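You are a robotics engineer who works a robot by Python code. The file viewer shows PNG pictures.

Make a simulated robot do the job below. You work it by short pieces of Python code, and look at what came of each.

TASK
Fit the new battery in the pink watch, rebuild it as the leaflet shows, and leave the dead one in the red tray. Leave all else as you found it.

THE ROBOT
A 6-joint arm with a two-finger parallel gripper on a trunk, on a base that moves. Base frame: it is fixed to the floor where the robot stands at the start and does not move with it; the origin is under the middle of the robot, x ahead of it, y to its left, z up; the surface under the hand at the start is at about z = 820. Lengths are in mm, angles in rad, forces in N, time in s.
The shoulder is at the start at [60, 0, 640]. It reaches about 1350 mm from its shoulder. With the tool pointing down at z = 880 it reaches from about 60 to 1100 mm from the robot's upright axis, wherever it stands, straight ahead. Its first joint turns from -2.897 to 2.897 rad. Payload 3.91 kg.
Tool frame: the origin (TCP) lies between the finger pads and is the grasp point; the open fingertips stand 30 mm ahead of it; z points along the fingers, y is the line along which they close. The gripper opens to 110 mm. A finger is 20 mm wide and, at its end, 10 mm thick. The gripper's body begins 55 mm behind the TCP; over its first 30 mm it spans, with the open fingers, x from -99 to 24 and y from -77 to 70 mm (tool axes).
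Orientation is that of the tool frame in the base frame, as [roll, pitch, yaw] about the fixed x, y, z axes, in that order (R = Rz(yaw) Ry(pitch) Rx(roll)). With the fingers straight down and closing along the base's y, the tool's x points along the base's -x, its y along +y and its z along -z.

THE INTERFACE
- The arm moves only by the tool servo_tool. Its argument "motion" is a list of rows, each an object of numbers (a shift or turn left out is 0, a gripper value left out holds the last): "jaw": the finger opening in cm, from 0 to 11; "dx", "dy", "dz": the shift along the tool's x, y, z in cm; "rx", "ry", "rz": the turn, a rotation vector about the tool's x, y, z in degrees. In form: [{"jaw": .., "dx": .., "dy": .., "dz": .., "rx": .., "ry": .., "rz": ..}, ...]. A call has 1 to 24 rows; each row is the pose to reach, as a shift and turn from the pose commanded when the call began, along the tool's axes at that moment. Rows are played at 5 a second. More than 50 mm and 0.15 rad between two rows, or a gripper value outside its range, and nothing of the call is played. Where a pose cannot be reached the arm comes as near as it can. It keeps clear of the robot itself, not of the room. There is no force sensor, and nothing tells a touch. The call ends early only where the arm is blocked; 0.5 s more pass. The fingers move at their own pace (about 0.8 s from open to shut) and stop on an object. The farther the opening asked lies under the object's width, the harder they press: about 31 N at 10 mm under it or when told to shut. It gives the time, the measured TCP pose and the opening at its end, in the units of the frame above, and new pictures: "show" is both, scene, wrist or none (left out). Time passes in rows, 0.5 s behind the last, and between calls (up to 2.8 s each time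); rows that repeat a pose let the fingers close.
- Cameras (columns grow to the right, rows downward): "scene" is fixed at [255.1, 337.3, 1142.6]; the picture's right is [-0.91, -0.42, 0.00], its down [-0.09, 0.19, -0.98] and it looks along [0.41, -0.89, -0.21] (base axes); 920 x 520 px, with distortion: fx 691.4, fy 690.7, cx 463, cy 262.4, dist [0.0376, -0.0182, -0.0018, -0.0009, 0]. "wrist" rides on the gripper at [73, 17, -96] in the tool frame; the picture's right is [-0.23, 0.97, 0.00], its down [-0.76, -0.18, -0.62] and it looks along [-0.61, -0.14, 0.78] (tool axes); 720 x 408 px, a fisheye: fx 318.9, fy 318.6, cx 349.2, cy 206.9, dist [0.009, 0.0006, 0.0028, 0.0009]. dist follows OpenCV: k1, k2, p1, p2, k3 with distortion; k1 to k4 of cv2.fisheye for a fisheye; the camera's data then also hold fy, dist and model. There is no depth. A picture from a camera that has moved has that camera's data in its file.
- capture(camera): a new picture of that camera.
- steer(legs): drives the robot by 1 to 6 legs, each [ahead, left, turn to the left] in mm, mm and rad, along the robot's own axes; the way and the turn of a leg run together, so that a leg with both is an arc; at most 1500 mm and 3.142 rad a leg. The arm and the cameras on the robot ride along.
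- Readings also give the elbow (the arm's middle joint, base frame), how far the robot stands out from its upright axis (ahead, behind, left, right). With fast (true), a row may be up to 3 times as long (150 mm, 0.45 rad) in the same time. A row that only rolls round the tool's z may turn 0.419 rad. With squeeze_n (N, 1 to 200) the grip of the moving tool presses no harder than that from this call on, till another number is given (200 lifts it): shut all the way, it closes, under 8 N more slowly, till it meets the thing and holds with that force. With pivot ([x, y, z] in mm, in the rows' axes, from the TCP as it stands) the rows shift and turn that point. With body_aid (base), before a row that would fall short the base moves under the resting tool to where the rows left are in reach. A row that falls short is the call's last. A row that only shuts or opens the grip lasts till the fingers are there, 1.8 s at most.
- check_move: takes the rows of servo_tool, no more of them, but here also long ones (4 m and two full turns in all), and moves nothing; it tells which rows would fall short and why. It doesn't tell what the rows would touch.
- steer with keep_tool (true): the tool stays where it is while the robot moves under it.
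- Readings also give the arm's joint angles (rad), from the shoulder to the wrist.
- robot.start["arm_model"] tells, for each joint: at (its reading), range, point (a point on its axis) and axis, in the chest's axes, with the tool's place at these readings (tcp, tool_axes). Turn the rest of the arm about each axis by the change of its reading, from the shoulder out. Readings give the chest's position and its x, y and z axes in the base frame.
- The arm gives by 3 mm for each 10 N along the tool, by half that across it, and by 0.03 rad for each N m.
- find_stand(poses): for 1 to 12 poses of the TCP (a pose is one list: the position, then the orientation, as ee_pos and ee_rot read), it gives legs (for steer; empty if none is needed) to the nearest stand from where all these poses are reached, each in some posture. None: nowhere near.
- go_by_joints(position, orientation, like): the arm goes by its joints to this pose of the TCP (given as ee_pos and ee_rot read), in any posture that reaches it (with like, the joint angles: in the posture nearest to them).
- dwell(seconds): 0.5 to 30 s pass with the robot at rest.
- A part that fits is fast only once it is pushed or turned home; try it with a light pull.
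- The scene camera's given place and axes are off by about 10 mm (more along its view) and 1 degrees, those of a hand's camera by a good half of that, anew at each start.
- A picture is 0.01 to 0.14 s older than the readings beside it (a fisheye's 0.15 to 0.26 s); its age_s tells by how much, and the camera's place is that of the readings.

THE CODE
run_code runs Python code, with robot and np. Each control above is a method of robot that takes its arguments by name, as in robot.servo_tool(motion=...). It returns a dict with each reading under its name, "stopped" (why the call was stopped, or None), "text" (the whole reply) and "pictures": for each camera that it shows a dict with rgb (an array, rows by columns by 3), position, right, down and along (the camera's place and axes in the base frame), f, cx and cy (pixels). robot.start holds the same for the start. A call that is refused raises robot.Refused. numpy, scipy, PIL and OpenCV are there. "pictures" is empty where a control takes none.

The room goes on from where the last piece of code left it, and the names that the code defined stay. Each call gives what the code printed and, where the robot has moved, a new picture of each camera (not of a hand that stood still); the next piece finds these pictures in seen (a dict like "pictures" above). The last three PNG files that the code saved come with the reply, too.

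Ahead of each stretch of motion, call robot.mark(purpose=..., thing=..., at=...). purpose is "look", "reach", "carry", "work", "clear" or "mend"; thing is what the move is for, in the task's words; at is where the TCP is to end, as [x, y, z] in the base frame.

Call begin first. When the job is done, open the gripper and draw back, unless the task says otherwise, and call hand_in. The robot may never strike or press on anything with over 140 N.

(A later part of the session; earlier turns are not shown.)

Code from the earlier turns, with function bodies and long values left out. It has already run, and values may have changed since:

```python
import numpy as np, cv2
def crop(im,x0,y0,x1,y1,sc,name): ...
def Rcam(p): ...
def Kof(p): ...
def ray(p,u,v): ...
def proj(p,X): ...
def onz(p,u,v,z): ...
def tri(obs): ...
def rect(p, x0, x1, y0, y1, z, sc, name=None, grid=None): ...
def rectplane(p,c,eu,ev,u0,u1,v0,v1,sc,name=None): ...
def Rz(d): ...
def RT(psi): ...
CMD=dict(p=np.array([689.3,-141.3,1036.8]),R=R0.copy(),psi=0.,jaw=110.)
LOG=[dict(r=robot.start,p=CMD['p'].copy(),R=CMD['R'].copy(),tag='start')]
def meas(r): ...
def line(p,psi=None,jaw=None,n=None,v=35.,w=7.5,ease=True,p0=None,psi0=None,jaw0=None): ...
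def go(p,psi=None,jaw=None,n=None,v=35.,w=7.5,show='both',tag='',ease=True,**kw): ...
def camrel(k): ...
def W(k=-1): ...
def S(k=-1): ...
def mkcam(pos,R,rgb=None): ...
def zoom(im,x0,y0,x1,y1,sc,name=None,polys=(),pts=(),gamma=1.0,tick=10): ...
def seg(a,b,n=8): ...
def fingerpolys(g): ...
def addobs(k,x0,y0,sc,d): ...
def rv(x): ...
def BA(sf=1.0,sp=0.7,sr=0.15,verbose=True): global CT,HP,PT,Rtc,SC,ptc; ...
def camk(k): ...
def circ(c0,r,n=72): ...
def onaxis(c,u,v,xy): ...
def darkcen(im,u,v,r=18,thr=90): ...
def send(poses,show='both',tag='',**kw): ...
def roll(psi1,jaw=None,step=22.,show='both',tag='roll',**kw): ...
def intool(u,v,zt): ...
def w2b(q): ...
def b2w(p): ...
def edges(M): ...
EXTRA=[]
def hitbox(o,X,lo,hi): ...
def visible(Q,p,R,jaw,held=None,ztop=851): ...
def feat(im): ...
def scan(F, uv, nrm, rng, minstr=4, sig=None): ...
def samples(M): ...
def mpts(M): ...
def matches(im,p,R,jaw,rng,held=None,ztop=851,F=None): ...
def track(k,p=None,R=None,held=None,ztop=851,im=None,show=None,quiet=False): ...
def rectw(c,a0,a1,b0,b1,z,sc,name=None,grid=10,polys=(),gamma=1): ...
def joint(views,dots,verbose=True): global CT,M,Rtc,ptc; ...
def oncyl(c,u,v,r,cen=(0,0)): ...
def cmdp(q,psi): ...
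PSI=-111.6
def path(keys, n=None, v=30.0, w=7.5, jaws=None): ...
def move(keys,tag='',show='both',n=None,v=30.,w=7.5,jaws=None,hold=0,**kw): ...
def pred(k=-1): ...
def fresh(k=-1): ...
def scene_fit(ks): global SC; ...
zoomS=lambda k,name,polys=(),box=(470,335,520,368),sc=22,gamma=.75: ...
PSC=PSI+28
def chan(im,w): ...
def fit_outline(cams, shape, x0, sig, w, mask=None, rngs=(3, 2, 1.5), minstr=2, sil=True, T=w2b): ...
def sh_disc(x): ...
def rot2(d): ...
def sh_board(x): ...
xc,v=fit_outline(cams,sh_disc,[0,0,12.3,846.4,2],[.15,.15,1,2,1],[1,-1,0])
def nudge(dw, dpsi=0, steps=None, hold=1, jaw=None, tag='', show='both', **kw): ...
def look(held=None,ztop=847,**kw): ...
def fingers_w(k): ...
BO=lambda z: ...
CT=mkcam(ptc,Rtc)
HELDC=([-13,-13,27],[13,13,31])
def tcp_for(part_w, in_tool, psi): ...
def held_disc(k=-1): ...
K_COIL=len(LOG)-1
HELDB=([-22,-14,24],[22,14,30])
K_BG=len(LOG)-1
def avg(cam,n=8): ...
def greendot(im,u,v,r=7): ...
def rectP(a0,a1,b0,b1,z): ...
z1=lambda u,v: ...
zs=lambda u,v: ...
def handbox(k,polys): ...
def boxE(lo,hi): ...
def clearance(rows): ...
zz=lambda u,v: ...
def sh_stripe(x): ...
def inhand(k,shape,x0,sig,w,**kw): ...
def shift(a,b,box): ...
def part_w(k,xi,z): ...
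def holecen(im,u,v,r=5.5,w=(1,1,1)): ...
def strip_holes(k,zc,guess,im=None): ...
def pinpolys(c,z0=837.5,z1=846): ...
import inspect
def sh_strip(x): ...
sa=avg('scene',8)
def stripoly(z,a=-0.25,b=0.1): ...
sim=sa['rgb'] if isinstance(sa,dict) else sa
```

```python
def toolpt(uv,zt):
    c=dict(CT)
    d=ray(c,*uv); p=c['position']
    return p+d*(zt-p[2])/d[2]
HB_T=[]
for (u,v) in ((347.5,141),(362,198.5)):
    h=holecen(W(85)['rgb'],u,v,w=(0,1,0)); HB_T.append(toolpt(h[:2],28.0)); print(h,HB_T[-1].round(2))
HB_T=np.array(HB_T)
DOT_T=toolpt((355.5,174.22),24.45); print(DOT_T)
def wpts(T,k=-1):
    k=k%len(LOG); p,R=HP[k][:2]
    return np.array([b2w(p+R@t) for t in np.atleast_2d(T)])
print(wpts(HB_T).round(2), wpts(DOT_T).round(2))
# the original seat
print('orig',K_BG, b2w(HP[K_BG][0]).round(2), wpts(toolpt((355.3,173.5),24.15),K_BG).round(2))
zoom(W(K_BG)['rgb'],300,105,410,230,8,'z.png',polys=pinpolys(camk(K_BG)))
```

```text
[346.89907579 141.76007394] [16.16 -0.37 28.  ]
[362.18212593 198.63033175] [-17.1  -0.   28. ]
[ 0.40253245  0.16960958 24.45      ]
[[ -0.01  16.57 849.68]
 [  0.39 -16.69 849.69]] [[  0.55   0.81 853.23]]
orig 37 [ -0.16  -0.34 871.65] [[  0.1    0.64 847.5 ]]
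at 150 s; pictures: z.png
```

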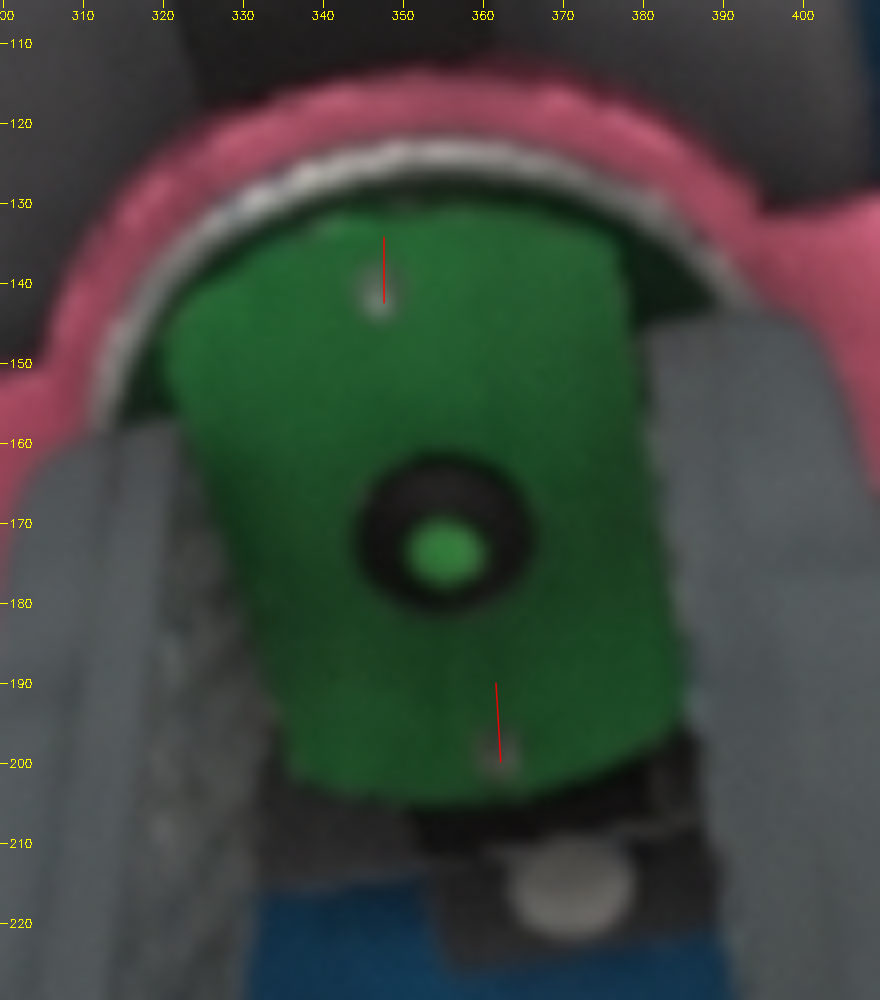

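```python
p0=CMD['p'].copy()
def dW(d): return w2b(np.array(d,float))-w2b(np.zeros(3))
rows=[(p0+dW(d),CMD['R'],None) for d in ([-0.45,-0.1,-1.0],[-0.45,-0.1,-1.8],[-0.45,-0.1,-3.0],[-0.45,-0.1,-4.2],[-0.45,-0.1,-4.2],[-0.45,-0.1,-4.2])]
r=send(rows,tag='board on pins')
look(held=HELDB,ztop=847)
print(greendot(W(-1)['rgb'],355.5,174), wpts(HB_T).round(2))
zoom(W(-1)['rgb'],300,105,410,230,8,'z.png',polys=pinpolys(camk(len(LOG)-1)))
zoomS(-1,'zs.png')
```

```text
87 board on pins t 150.9 pos [ 572.3 -436.8  878.3] err [ 1.22  0.55 -1.2 ] rot err [-0.1  0.2 -0.1] grip 25.0 j7 1.243 stop None
track 87 tcp w [ -0.39   0.24 874.01] tip w [ -0.4    0.18 844.01] rpy [ -0.03  -0.11 -89.97] vs cmd [ 1.56  0.43 -5.49] [-0.1   0.07  0.03] n 165 inl 146 med 0.14
[355.54916433 174.20166285] [[ -0.78  16.34 845.98]
 [ -0.39 -16.91 846.05]]
at 151 s; pictures: scene, wrist, z.png, zs.png
```

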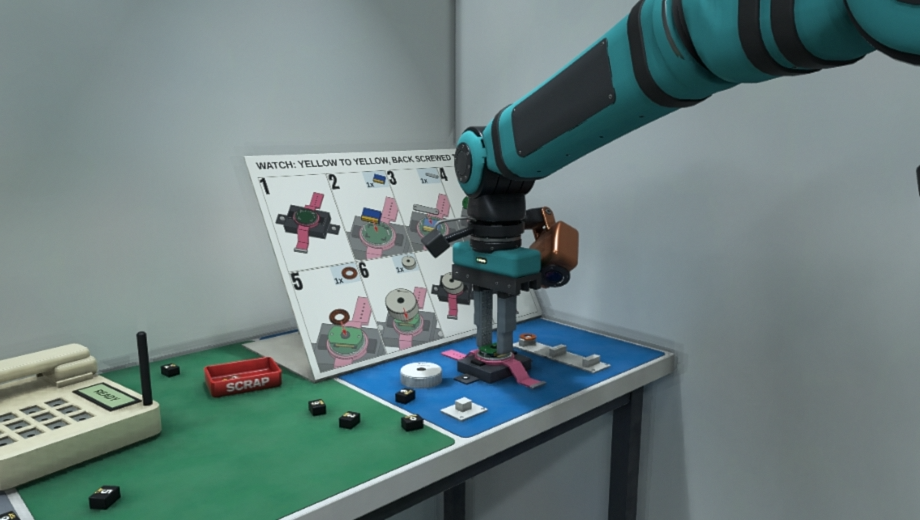

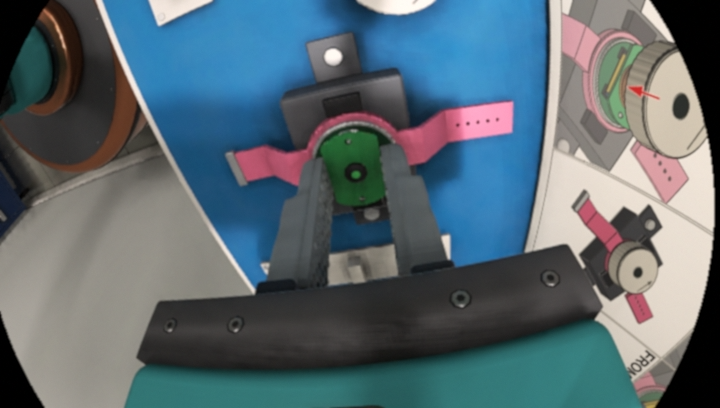

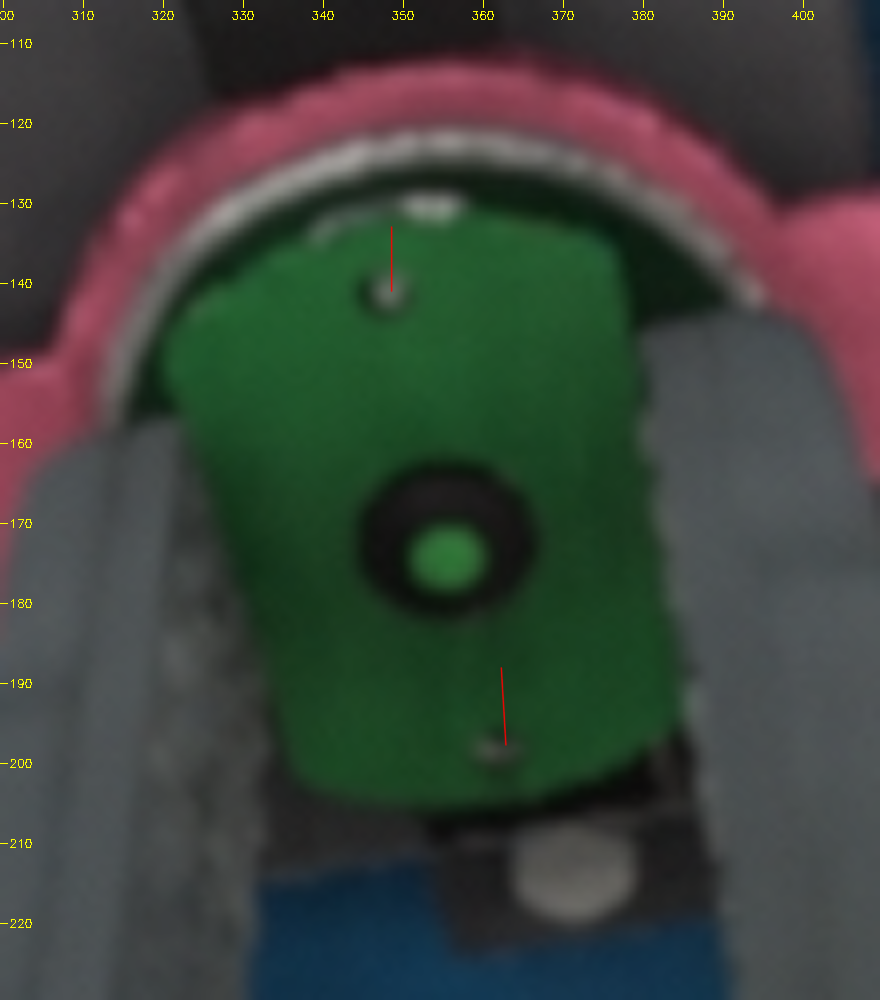

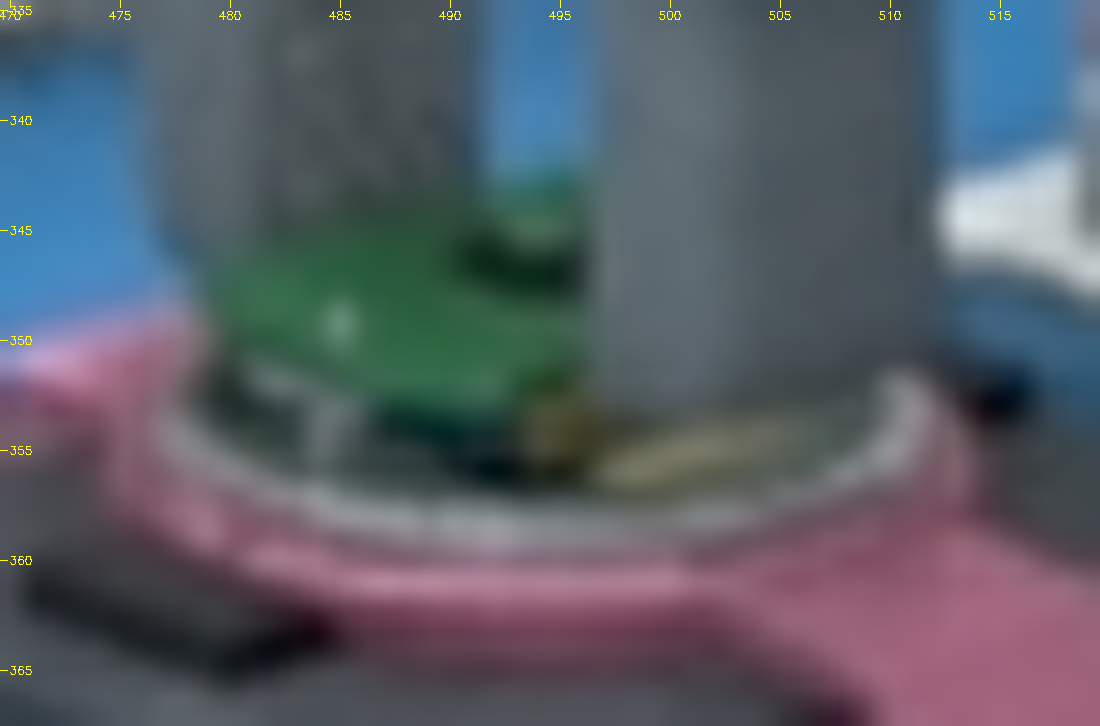

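```python
robot.mark(purpose="work",thing="the board",at=[float(x) for x in w2b(np.array([-0.2,0.3,872.0]))])
r=nudge([0.25,0.1,-3.4],steps=3,hold=3,tag='board press')
look(held=HELDB,ztop=847)
print(greendot(W(-1)['rgb'],355.5,174), wpts(HB_T).round(2))
zoom(W(-1)['rgb'],300,105,410,230,8,'z.png',polys=pinpolys(camk(len(LOG)-1)))
zoomS(-1,'zs.png')
zoomS(K_BG,'zs0.png')
```

```text
88 board press t 152.2 pos [ 572.4 -436.7  876.4] err [1.05 0.65 0.3 ] rot err [-0.11  0.2   0.01] grip 25.0 j7 1.243 stop None
track 88 tcp w [ -0.07   0.35 871.94] tip w [ -0.13   0.3  841.94] rpy [ -0.11  -0.1  -89.95] vs cmd [ 1.62  0.42 -4.16] [-0.06  0.14  0.05] n 166 inl 147 med 0.14
[355.50969978 174.2600689 ] [[ -0.51  16.46 843.91]
 [ -0.11 -16.79 843.97]]
at 152 s; pictures: scene, wrist, z.png, zs.png, zs0.png
```

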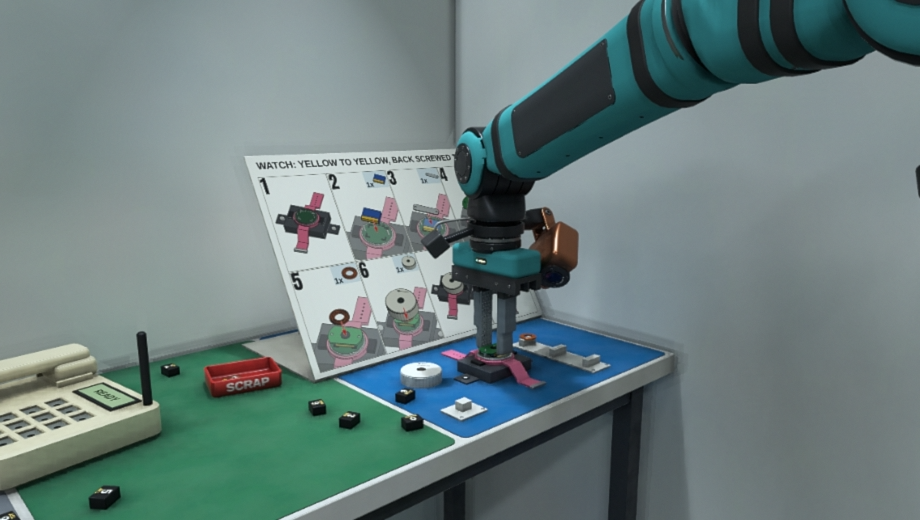

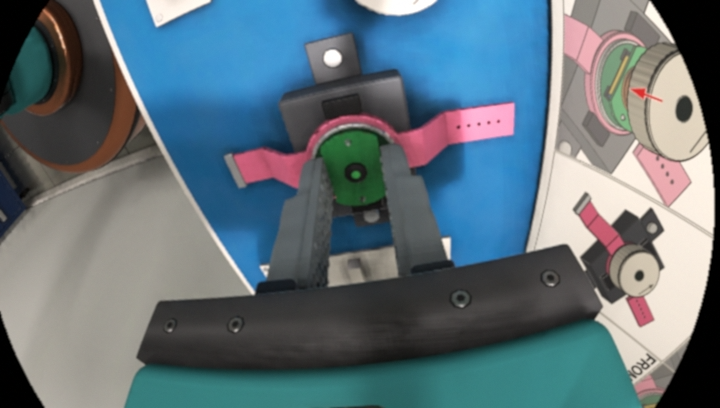

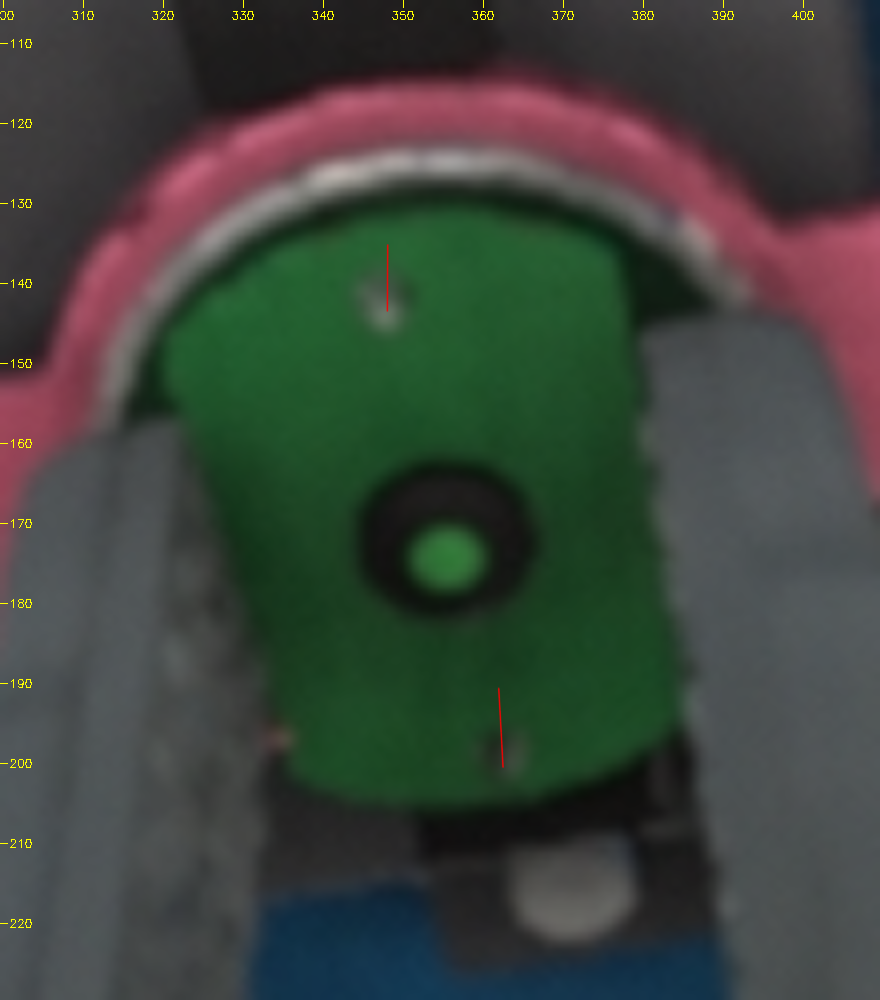

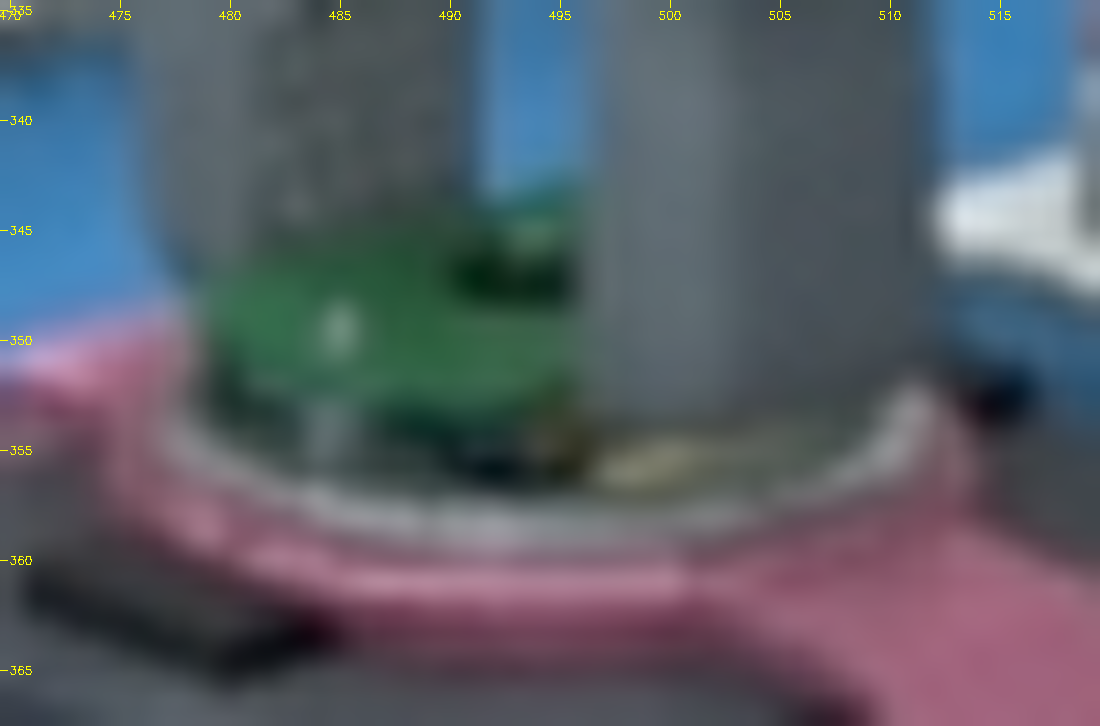

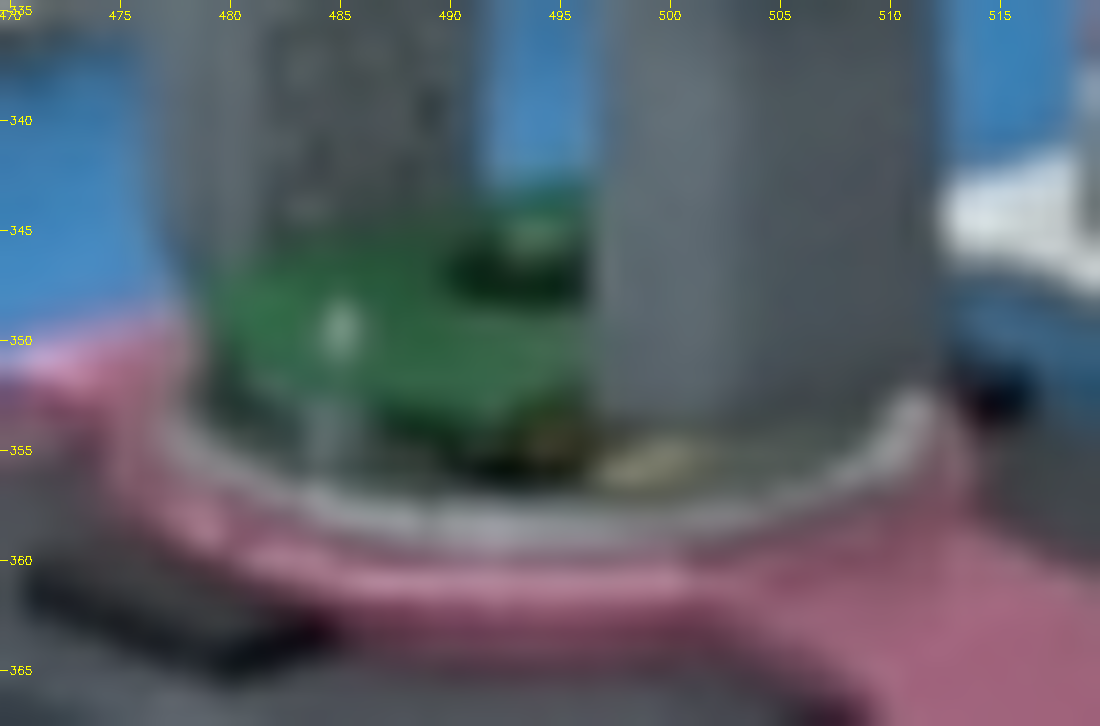

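```python
cams=[camk(k) for k in (75,76,77,83,85,74)]
res=fit_outline(cams,sh_disc,[35.6,-104.5,12,828.7,2.2],[3,3,0.3,1.0,0.2],[1,-1,0])
print(res[0].round(2),res[1] if len(res)>2 else '')
res2=fit_outline(cams+[dict(SC,rgb=sim)],sh_disc,[35.6,-104.5,12,828.7,2.2],[3,3,0.3,1.0,0.2],[1,-1,0])
print(res2[0].round(2))
for k in range(28,38):
    if k in HP: print(k,LOG[k]['tag'],b2w(HP[k][0]).round(2),(HP[k][0]-LOG[k]['p']).round(2),LOG[k]['r']['grip_width'], 'K_COIL' if k==K_COIL else '')
print(xc)
```

```text
fit [  35.77 -104.53   11.99  828.73    1.34] sd [0.04 0.05 0.02 0.08 0.08] n [60, 60, 60, 60, 60, 60] med 0.18
[  35.77 -104.53   11.99  828.73    1.34] 
fit [  35.8  -104.58   11.98  828.7     1.43] sd [0.03 0.04 0.02 0.07 0.07] n [60, 60, 60, 60, 60, 60, 60] med 0.18
[  35.8  -104.58   11.98  828.7     1.43]
28 coil down [  0.19  -2.04 874.66] [ 1.41  1.27 -1.74] 32.1 
29 ease [  0.27  -2.02 874.65] [ 0.87 -0.32 -5.75] 32.1 
30 coil grip [  0.8   -1.87 874.68] [ 1.42 -0.38 -5.72] 23.4 
31 coil up [  0.35  -0.63 884.99] [ 1.45  0.94 -7.41] 23.6 
32 coil to rest [  36.38 -104.9   861.63] [ 1.54  0.49 -5.11] 23.6 
33 coil on rest [  36.25 -105.72  856.66] [ 1.31 -0.29 -4.77] 23.6 
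34 coil release [  36.08 -106.45  854.75] [ 0.88 -0.9  -6.69] 33.6 K_COIL
35 over board [  1.93   0.38 881.78] [ 2.88  0.39 -4.52] 35.2 
36 board down [ -0.38  -0.   871.84] [ 1.52  0.52 -6.16] 35.2 
37 board grip [ -0.16  -0.34 871.65] [ 1.61  0.12 -6.35] 25.6 
[  0.0070209    0.19663387  11.98376375 847.01140671   1.45452543]
at 152 s; pictures: none, as the robot has not moved
```

```python
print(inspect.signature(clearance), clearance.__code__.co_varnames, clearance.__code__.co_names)
for ps in (PSI,PSC):
    q=np.array([35.8,-104.55,856.7])
    print(ps, clearance([(w2b(q),RT(ps),32)]))
for k in (27,28,30,33):
    print(k,LOG[k]['tag'])
zoom(W(30)['rgb'],290,105,420,230,7,'z30.png')
zoom(W(33)['rgb'],290,105,420,230,7,'z33.png')
zoom(W(27)['rgb'],290,95,420,220,7,'z27.png')
```

```text
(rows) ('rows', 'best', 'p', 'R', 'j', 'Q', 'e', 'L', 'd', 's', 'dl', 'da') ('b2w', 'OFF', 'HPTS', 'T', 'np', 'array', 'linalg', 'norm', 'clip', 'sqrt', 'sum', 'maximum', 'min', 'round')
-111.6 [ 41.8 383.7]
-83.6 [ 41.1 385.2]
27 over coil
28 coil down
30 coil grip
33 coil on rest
at 152 s; pictures: z30.png, z33.png, z27.png
```

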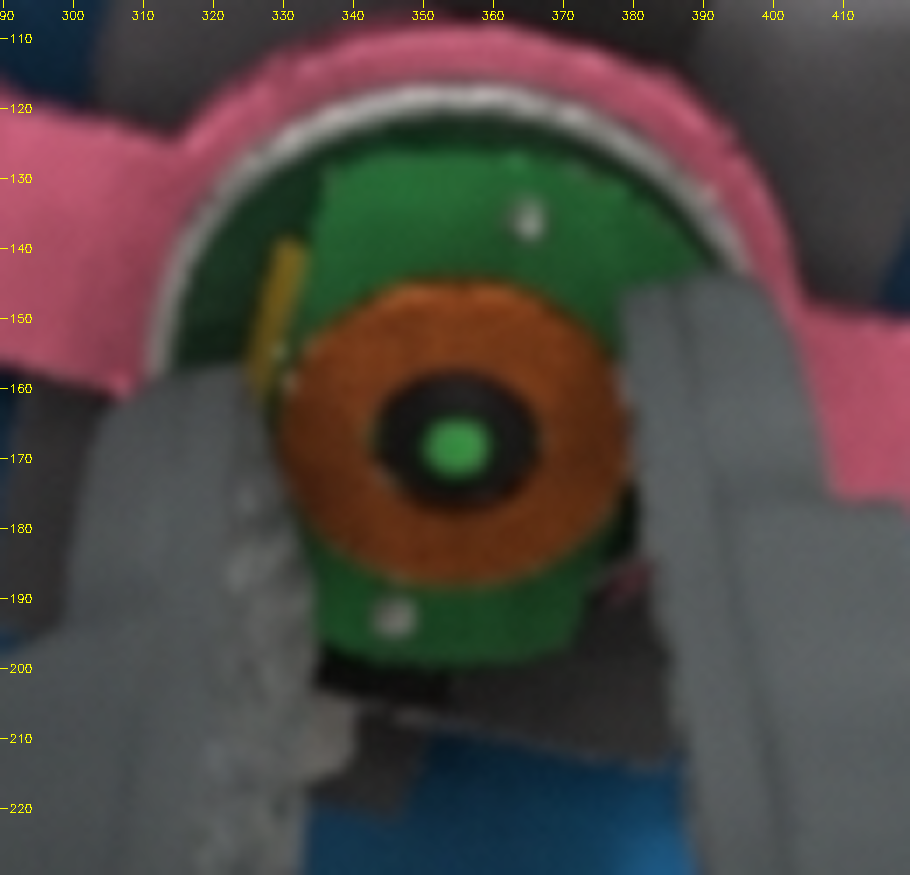

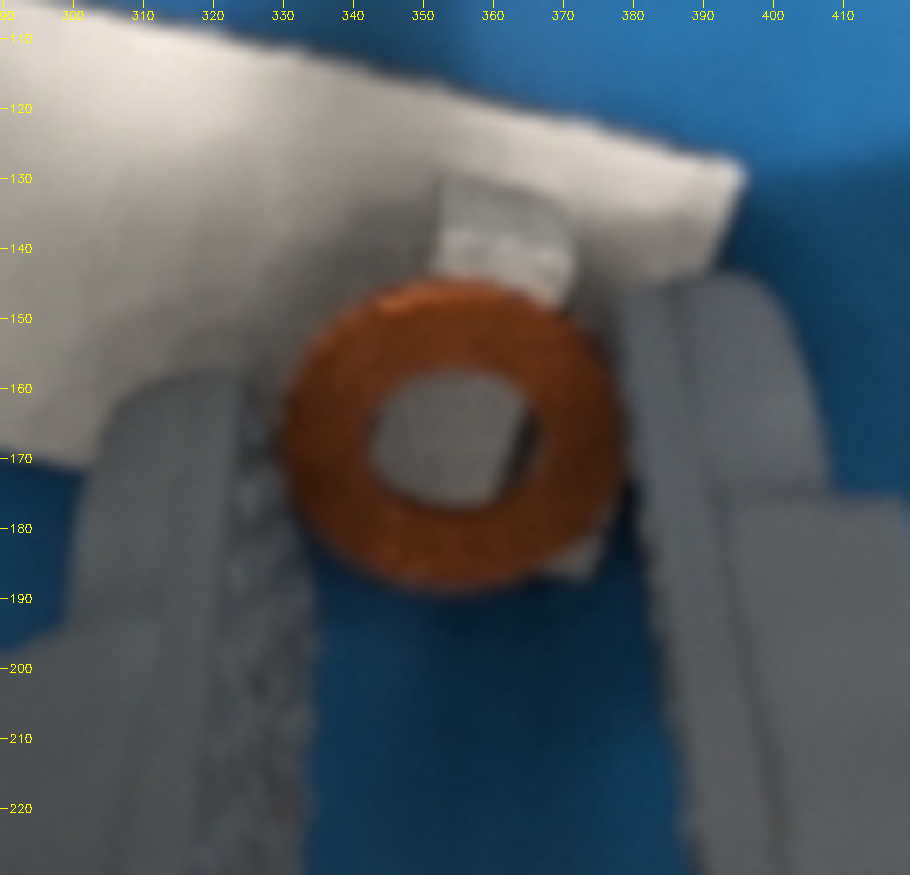

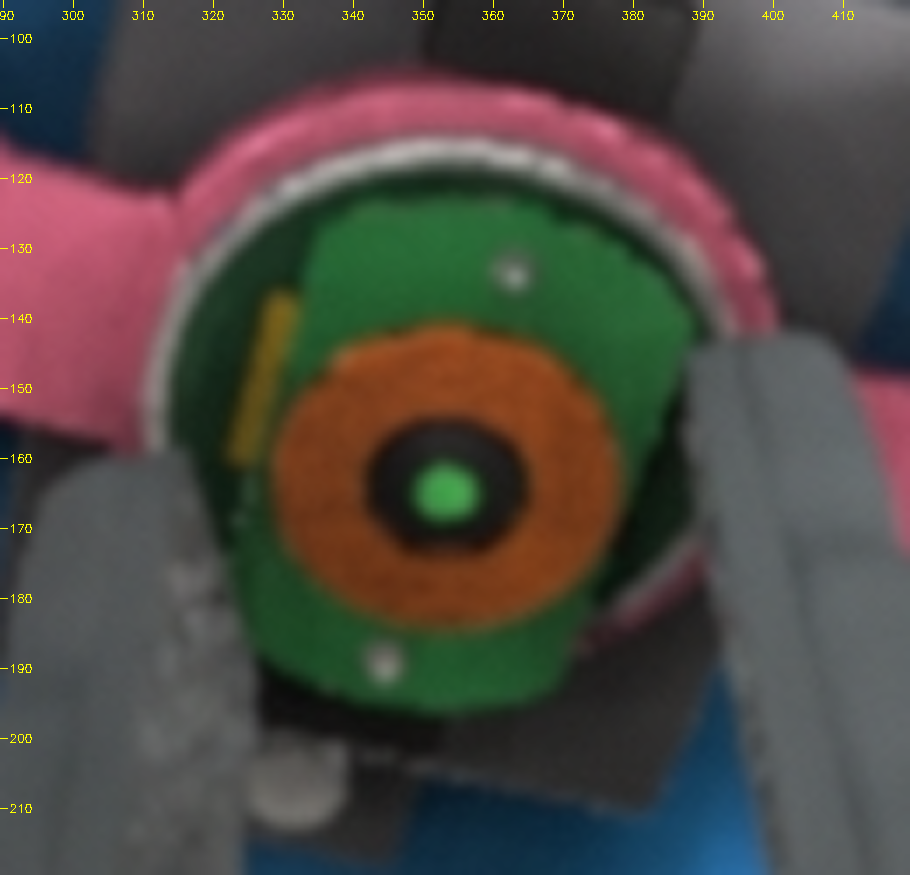

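```python
robot.mark(purpose="clear",thing="the board",at=[float(x) for x in w2b(np.array([0,0.3,874.0]))])
p0=CMD['p'].copy()
r=send([(p0+dW([0,0,1.6]),CMD['R'],None),(p0+dW([0,0,1.8]),CMD['R'],33),(p0+dW([0,0,2.0]),CMD['R'],33),(p0+dW([0,0,2.4]),CMD['R'],33)],tag='board release3',show='none')
print(r['grip_width'])
robot.mark(purpose="reach",thing="the coil",at=[float(x) for x in w2b(np.array([35.8,-104.55,856.8]))])
r=move([([0,0.3,886],PSI),([9,-26,890],PSI),([33,-96,881],PSI),([35.8,-104.55,868],PSI),([35.8,-104.55,856.8],PSI)],v=[10,30,30,16,6],tag='to coil',hold=3)
look(held=None,ztop=847)
zoom(W(-1)['rgb'],280,110,430,230,7,'z.png')
sa=avg('scene',8); sim=sa['rgb'] if isinstance(sa,dict) else sa
zoom(sim,470,335,520,368,22,'zs2.png',gamma=0.75)
```

```text
89 board release3 t 153.6 pos [ 573.7 -436.6  876.9] err [ 2.35  0.75 -1.6 ] rot err [-0.18 -0.15  0.24] grip 33.6 j7 1.241 stop None
33.6
90 to coil t 155.8 pos [ 568.9 -545.5  864.5] err [2.45 2.57 1.  ] rot err [-0.18 -0.15  0.24] grip 33.6 j7 1.124 stop None
track 90 tcp w [  36.63 -104.64  857.02] tip w [  36.76 -104.64  827.02] rpy [  0.25  -0.02 -89.95] vs cmd [ 2.    0.01 -6.48] [-0.11 -0.23  0.05] n 227 inl 218 med 0.12
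at 156 s; pictures: scene, wrist, z.png, zs2.png
```

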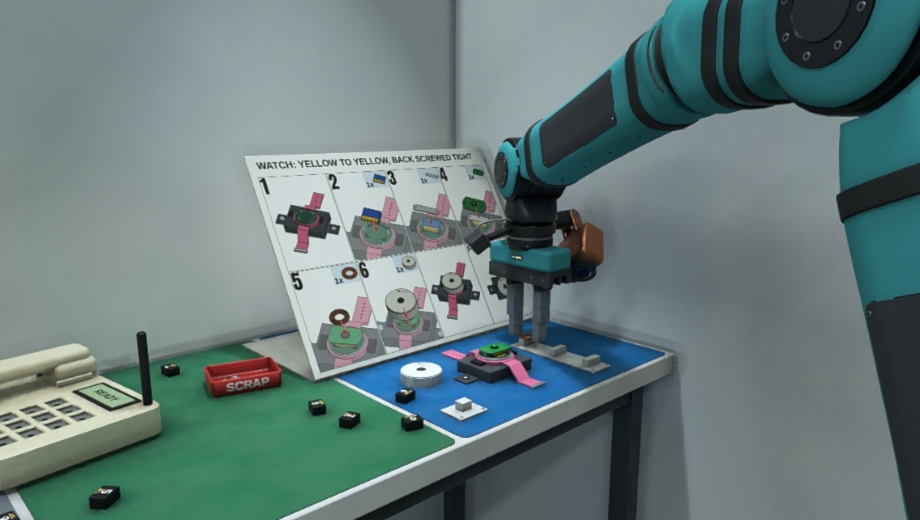

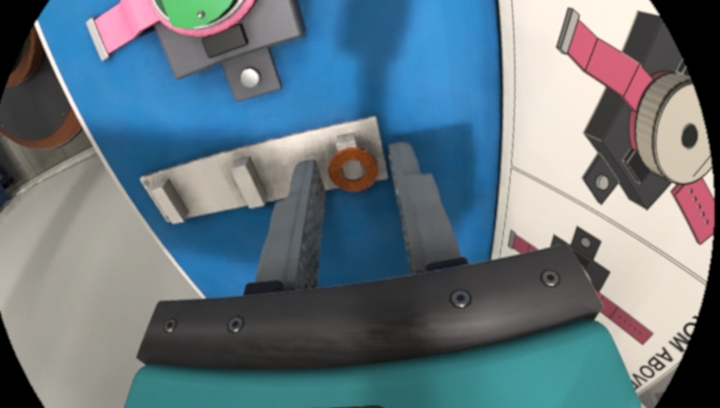

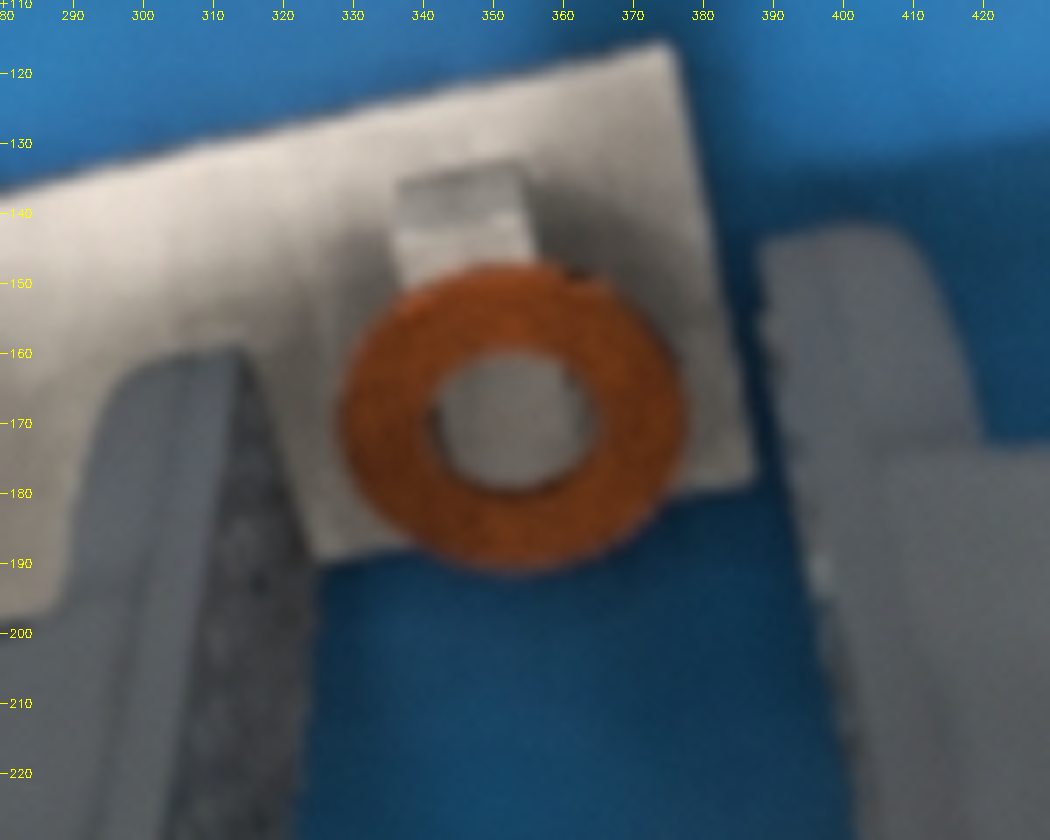

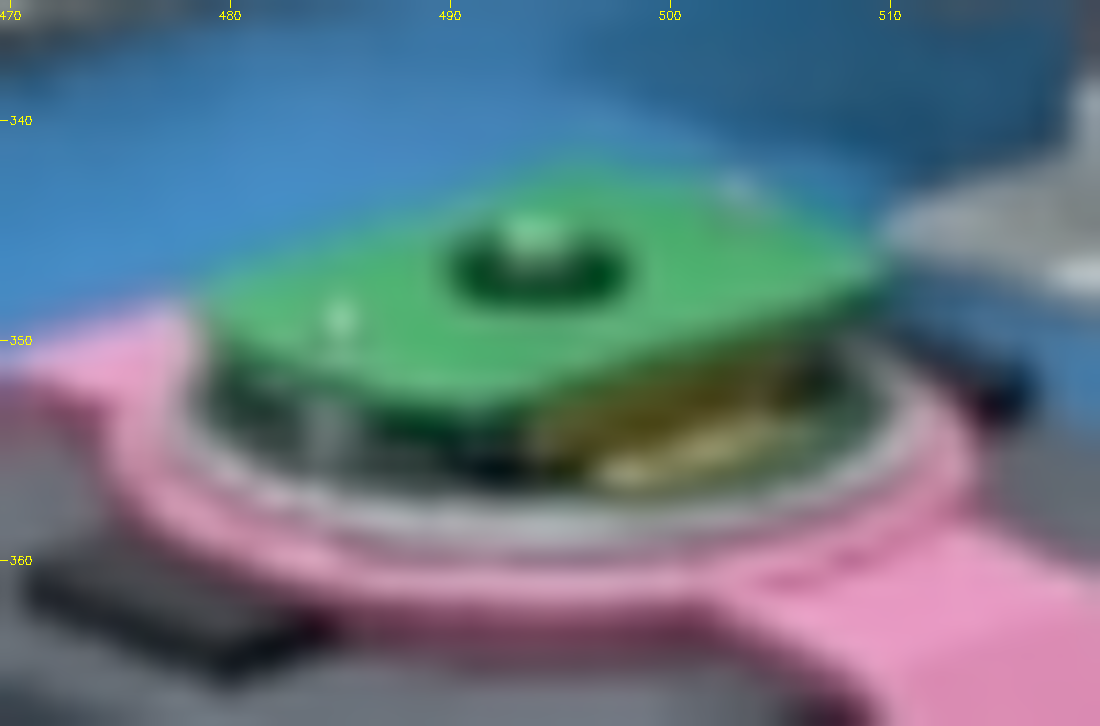

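```python
p0=CMD['p']+dW([-0.8,0,-0.3])
r=send([(p0,CMD['R'],None),(p0,CMD['R'],0),(p0,CMD['R'],0),(p0,CMD['R'],0)],tag='coil grip2',squeeze_n=10)
EXTRA[:]=[]
look(held=HELDC,ztop=847)
K_CG2=len(LOG)-1
print(held_disc(-1))
zoom(W(-1)['rgb'],290,110,420,230,8,'z.png')
```

```text
91 coil grip2 t 157.3 pos [ 567.  -545.7  862.5] err [ 1.29  2.07 -0.7 ] rot err [-0.09  0.07  0.07] grip 23.3 j7 1.124 stop None
track 91 tcp w [  35.89 -104.82  856.91] tip w [  35.94 -104.78  826.91] rpy [  0.09   0.08 -89.94] vs cmd [ 1.99 -0.18 -6.29] [ 0.04 -0.12  0.06] n 219 inl 214 med 0.13
fit [  0.52   0.07  11.98 -27.8    1.61] sd [0.05 0.05 0.03 0.02 0.14] n [60] med 0.24
[  0.52265281   0.07414488  11.98352851 -27.80006783   1.6072292 ]
at 157 s; pictures: scene, wrist, z.png
```

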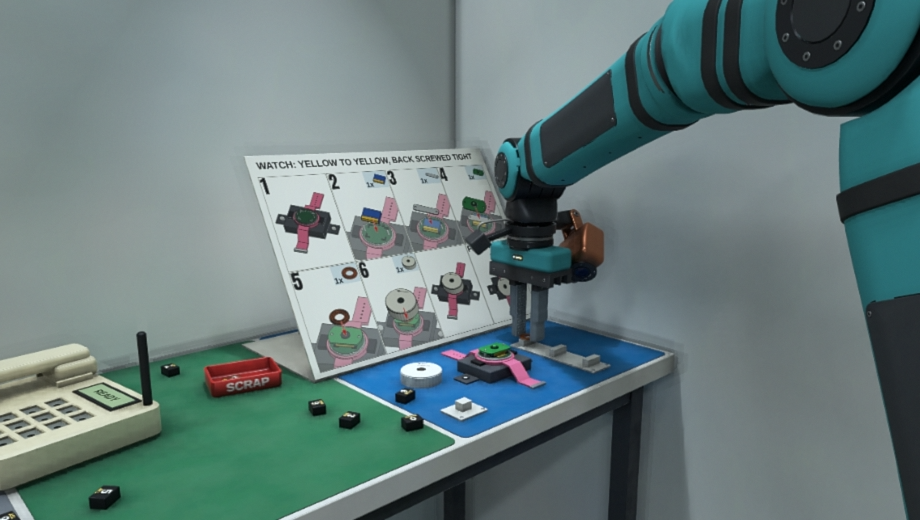

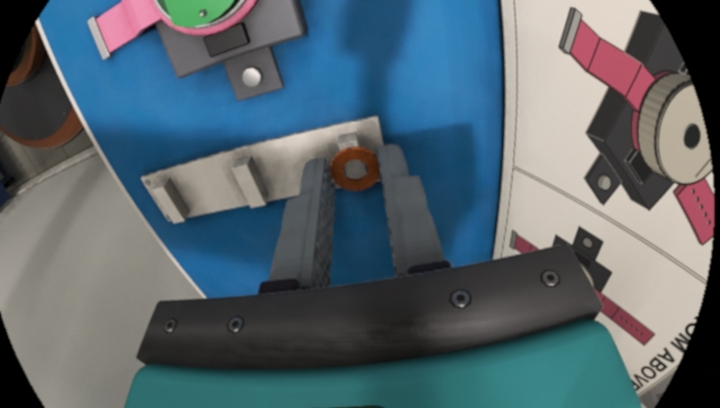

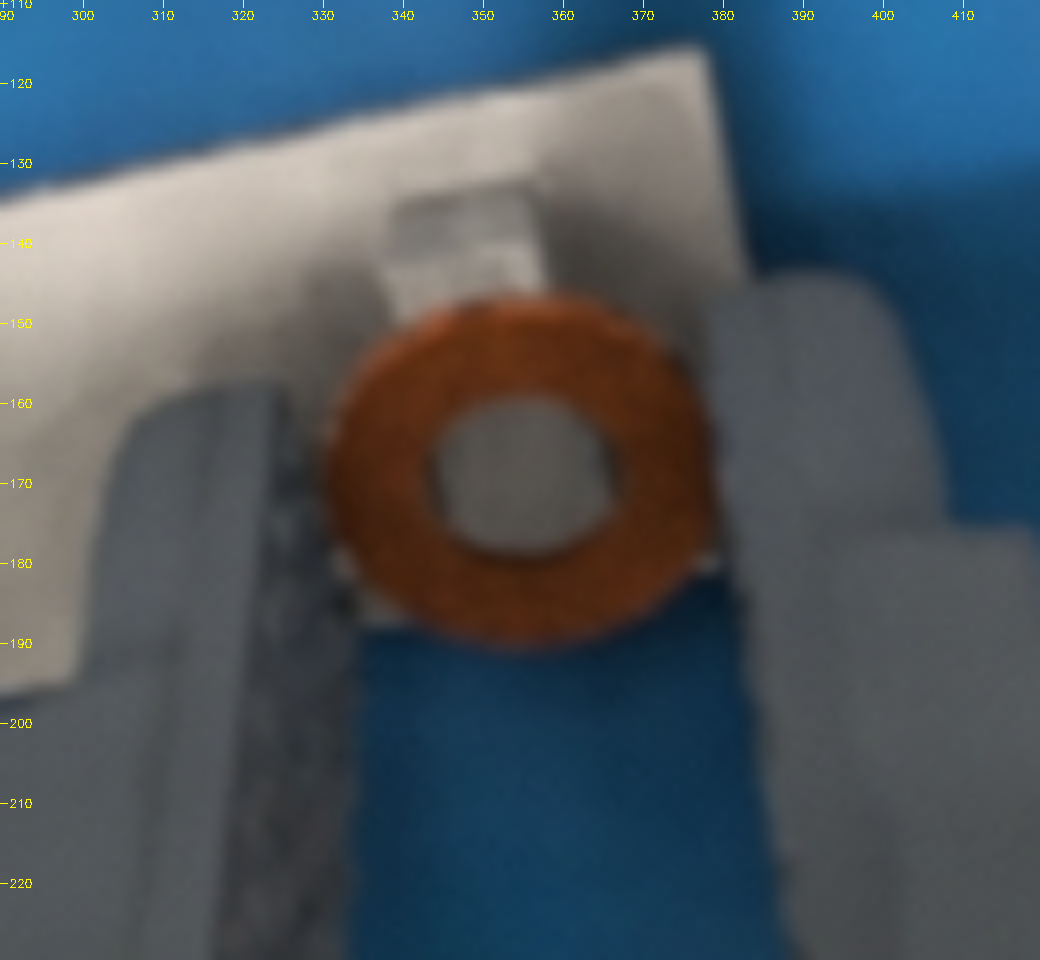

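```python
robot.mark(purpose="carry",thing="the coil",at=[float(x) for x in w2b(np.array([-0.05,0.0,875.0]))])
r=move([([35.8,-104.7,872],PSI),([30,-88,887],PSI),([4,-11,891],PSI),([-0.05,0,885],PSI),([-0.05,0,879.3],PSI)],v=[12,25,30,12,5],tag='coil over',hold=3)
look(held=HELDC,ztop=847)
xh=held_disc(-1)
CC_T=np.array([xh[0]-0.25,xh[1],28.2])
print(xh,wpts(CC_T).round(2))
g=greendot(W(-1)['rgb'],355,164.5); print(g,b2w(onz(camk(len(LOG)-1),*g[:2],847.5)).round(2))
x30=held_disc(30); print('orig coil',wpts(np.array([x30[0],x30[1],27.8]),30).round(2))
g=greendot(W(30)['rgb'],355,168.5); print('orig dot',b2w(onz(camk(30),*g[:2],847.5)).round(2))
zoom(W(-1)['rgb'],300,105,410,230,8,'z.png')
zoomS(-1,'zs.png')
```

```text
92 coil over t 159.6 pos [ 573.5 -436.5  884.1] err [ 1.89  1.16 -1.9 ] rot err [-0.09  0.07  0.07] grip 23.3 j7 1.241 stop None
track 92 tcp w [  0.34  -0.2  879.28] tip w [  0.39  -0.22 849.28] rpy [  0.09  -0.05 -89.95] vs cmd [ 1.55  0.07 -6.72] [-0.08 -0.06  0.05] n 178 inl 154 med 0.15
fit [  0.63  -0.01  12.   -27.8    1.58] sd [0.04 0.03 0.03 0.02 0.11] n [60] med 0.16
[  0.62618598  -0.00578103  11.99828551 -27.79987292   1.57765076] [[  0.38   0.15 851.08]]
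[353.8999899  162.18187633] [  0.4    2.47 847.5 ]
fit [  1.83  -0.1   11.9  -27.8    1.51] sd [0.03 0.03 0.02 0.02 0.05] n [60] med 0.13
orig coil [[ -0.26  -0.3  846.89]]
orig dot [ -0.01   0.   847.5 ]
at 160 s; pictures: scene, wrist, z.png, zs.png
```

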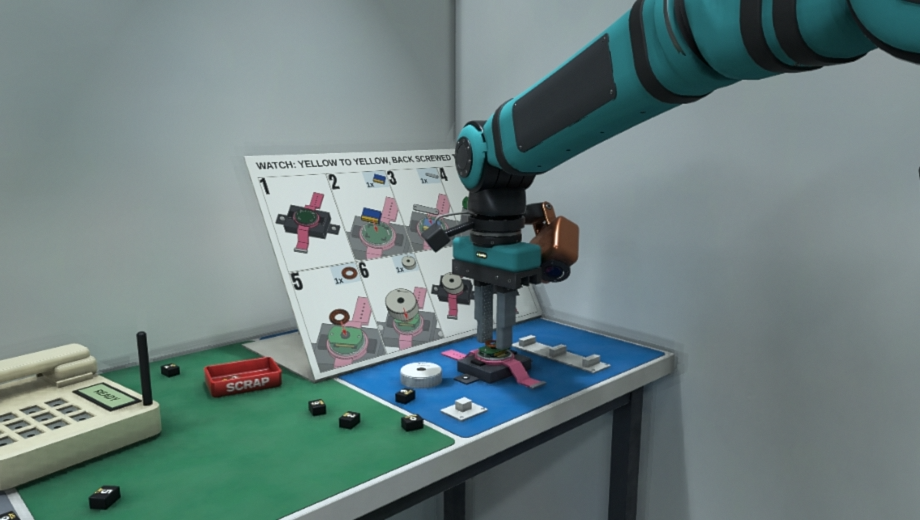

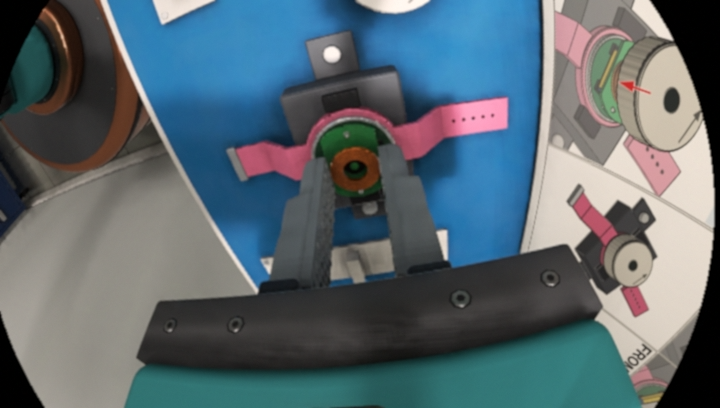

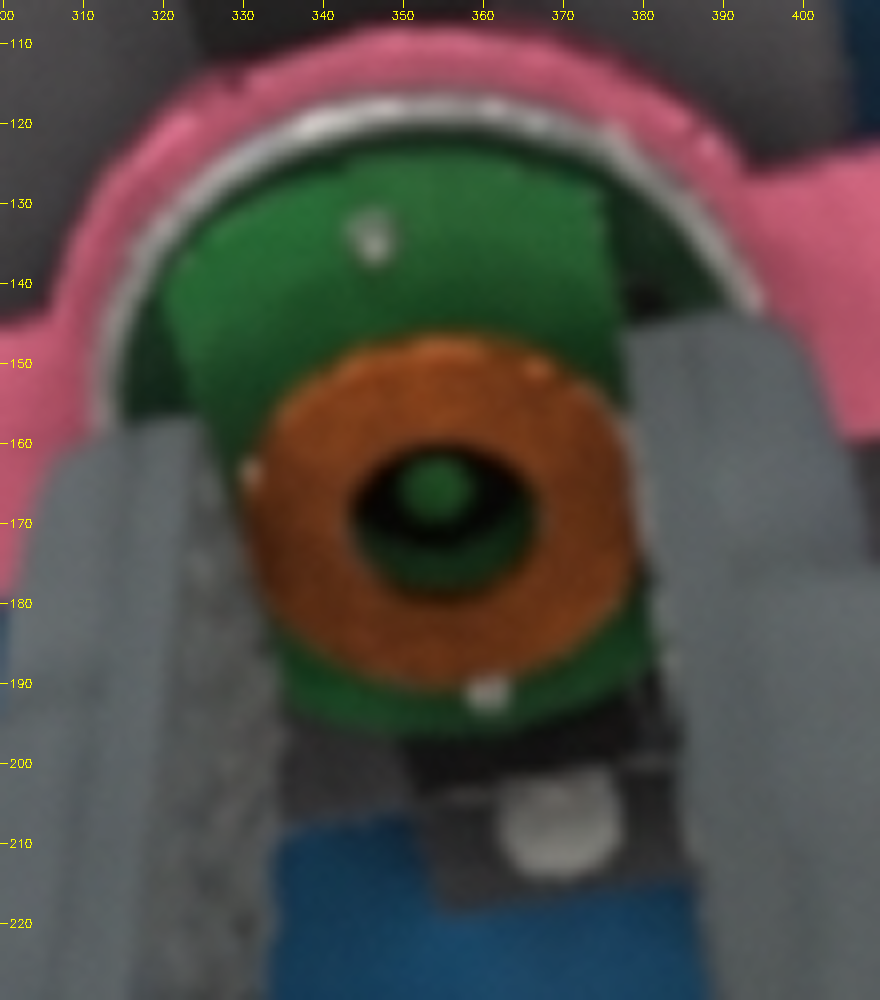

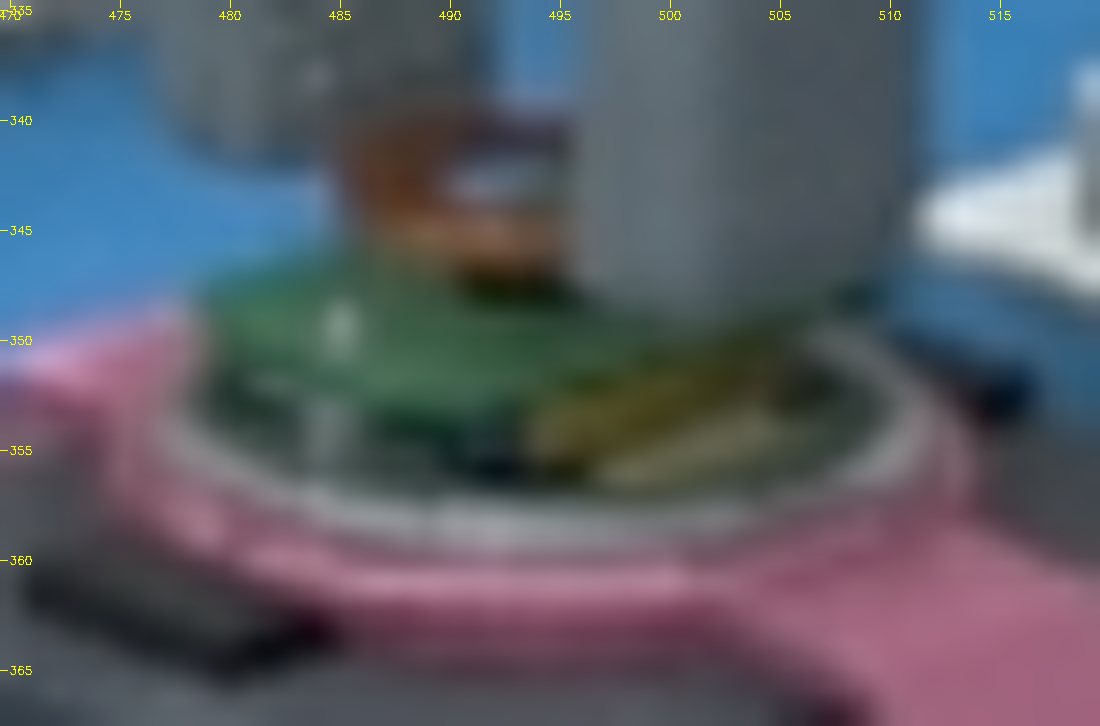

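```python
print(b2w(onz(camk(len(LOG)-1),354.1,165.7,847.5)).round(2))
p0=CMD['p'].copy()
rows=[(p0+dW(d),CMD['R'],None) for d in ([-0.25,0.15,-1.0],[-0.25,0.15,-2.2],[-0.25,0.15,-3.4],[-0.25,0.15,-4.6],[-0.25,0.15,-5.8],[-0.25,0.15,-5.8],[-0.25,0.15,-5.8],[-0.25,0.15,-5.8])]
r=send(rows,tag='coil on boss')
look(held=HELDC,ztop=847)
xh=held_disc(-1)
print(xh,wpts(np.array([xh[0]-0.25,xh[1],28.2])).round(2))
zoom(W(-1)['rgb'],300,105,410,230,8,'z.png')
zoomS(-1,'zs.png')
```

```text
[  0.07   0.49 847.5 ]
93 coil on boss t 161.3 pos [ 572.3 -437.2  880.7] err [0.87 0.23 0.5 ] rot err [-0.09  0.07  0.07] grip 23.3 j7 1.241 stop None
track 93 tcp w [  0.     0.48 874.77] tip w [  0.04   0.46 844.77] rpy [  0.08  -0.04 -89.95] vs cmd [ 1.66  0.59 -5.43] [-0.07 -0.06  0.05] n 169 inl 154 med 0.16
fit [  0.6   -0.    11.96 -27.8    1.53] sd [0.04 0.03 0.02 0.02 0.06] n [60] med 0.13
[  0.60093446  -0.00174281  11.95789063 -27.80035371   1.53428328] [[  0.04   0.81 846.57]]
at 161 s; pictures: scene, wrist, z.png, zs.png
```

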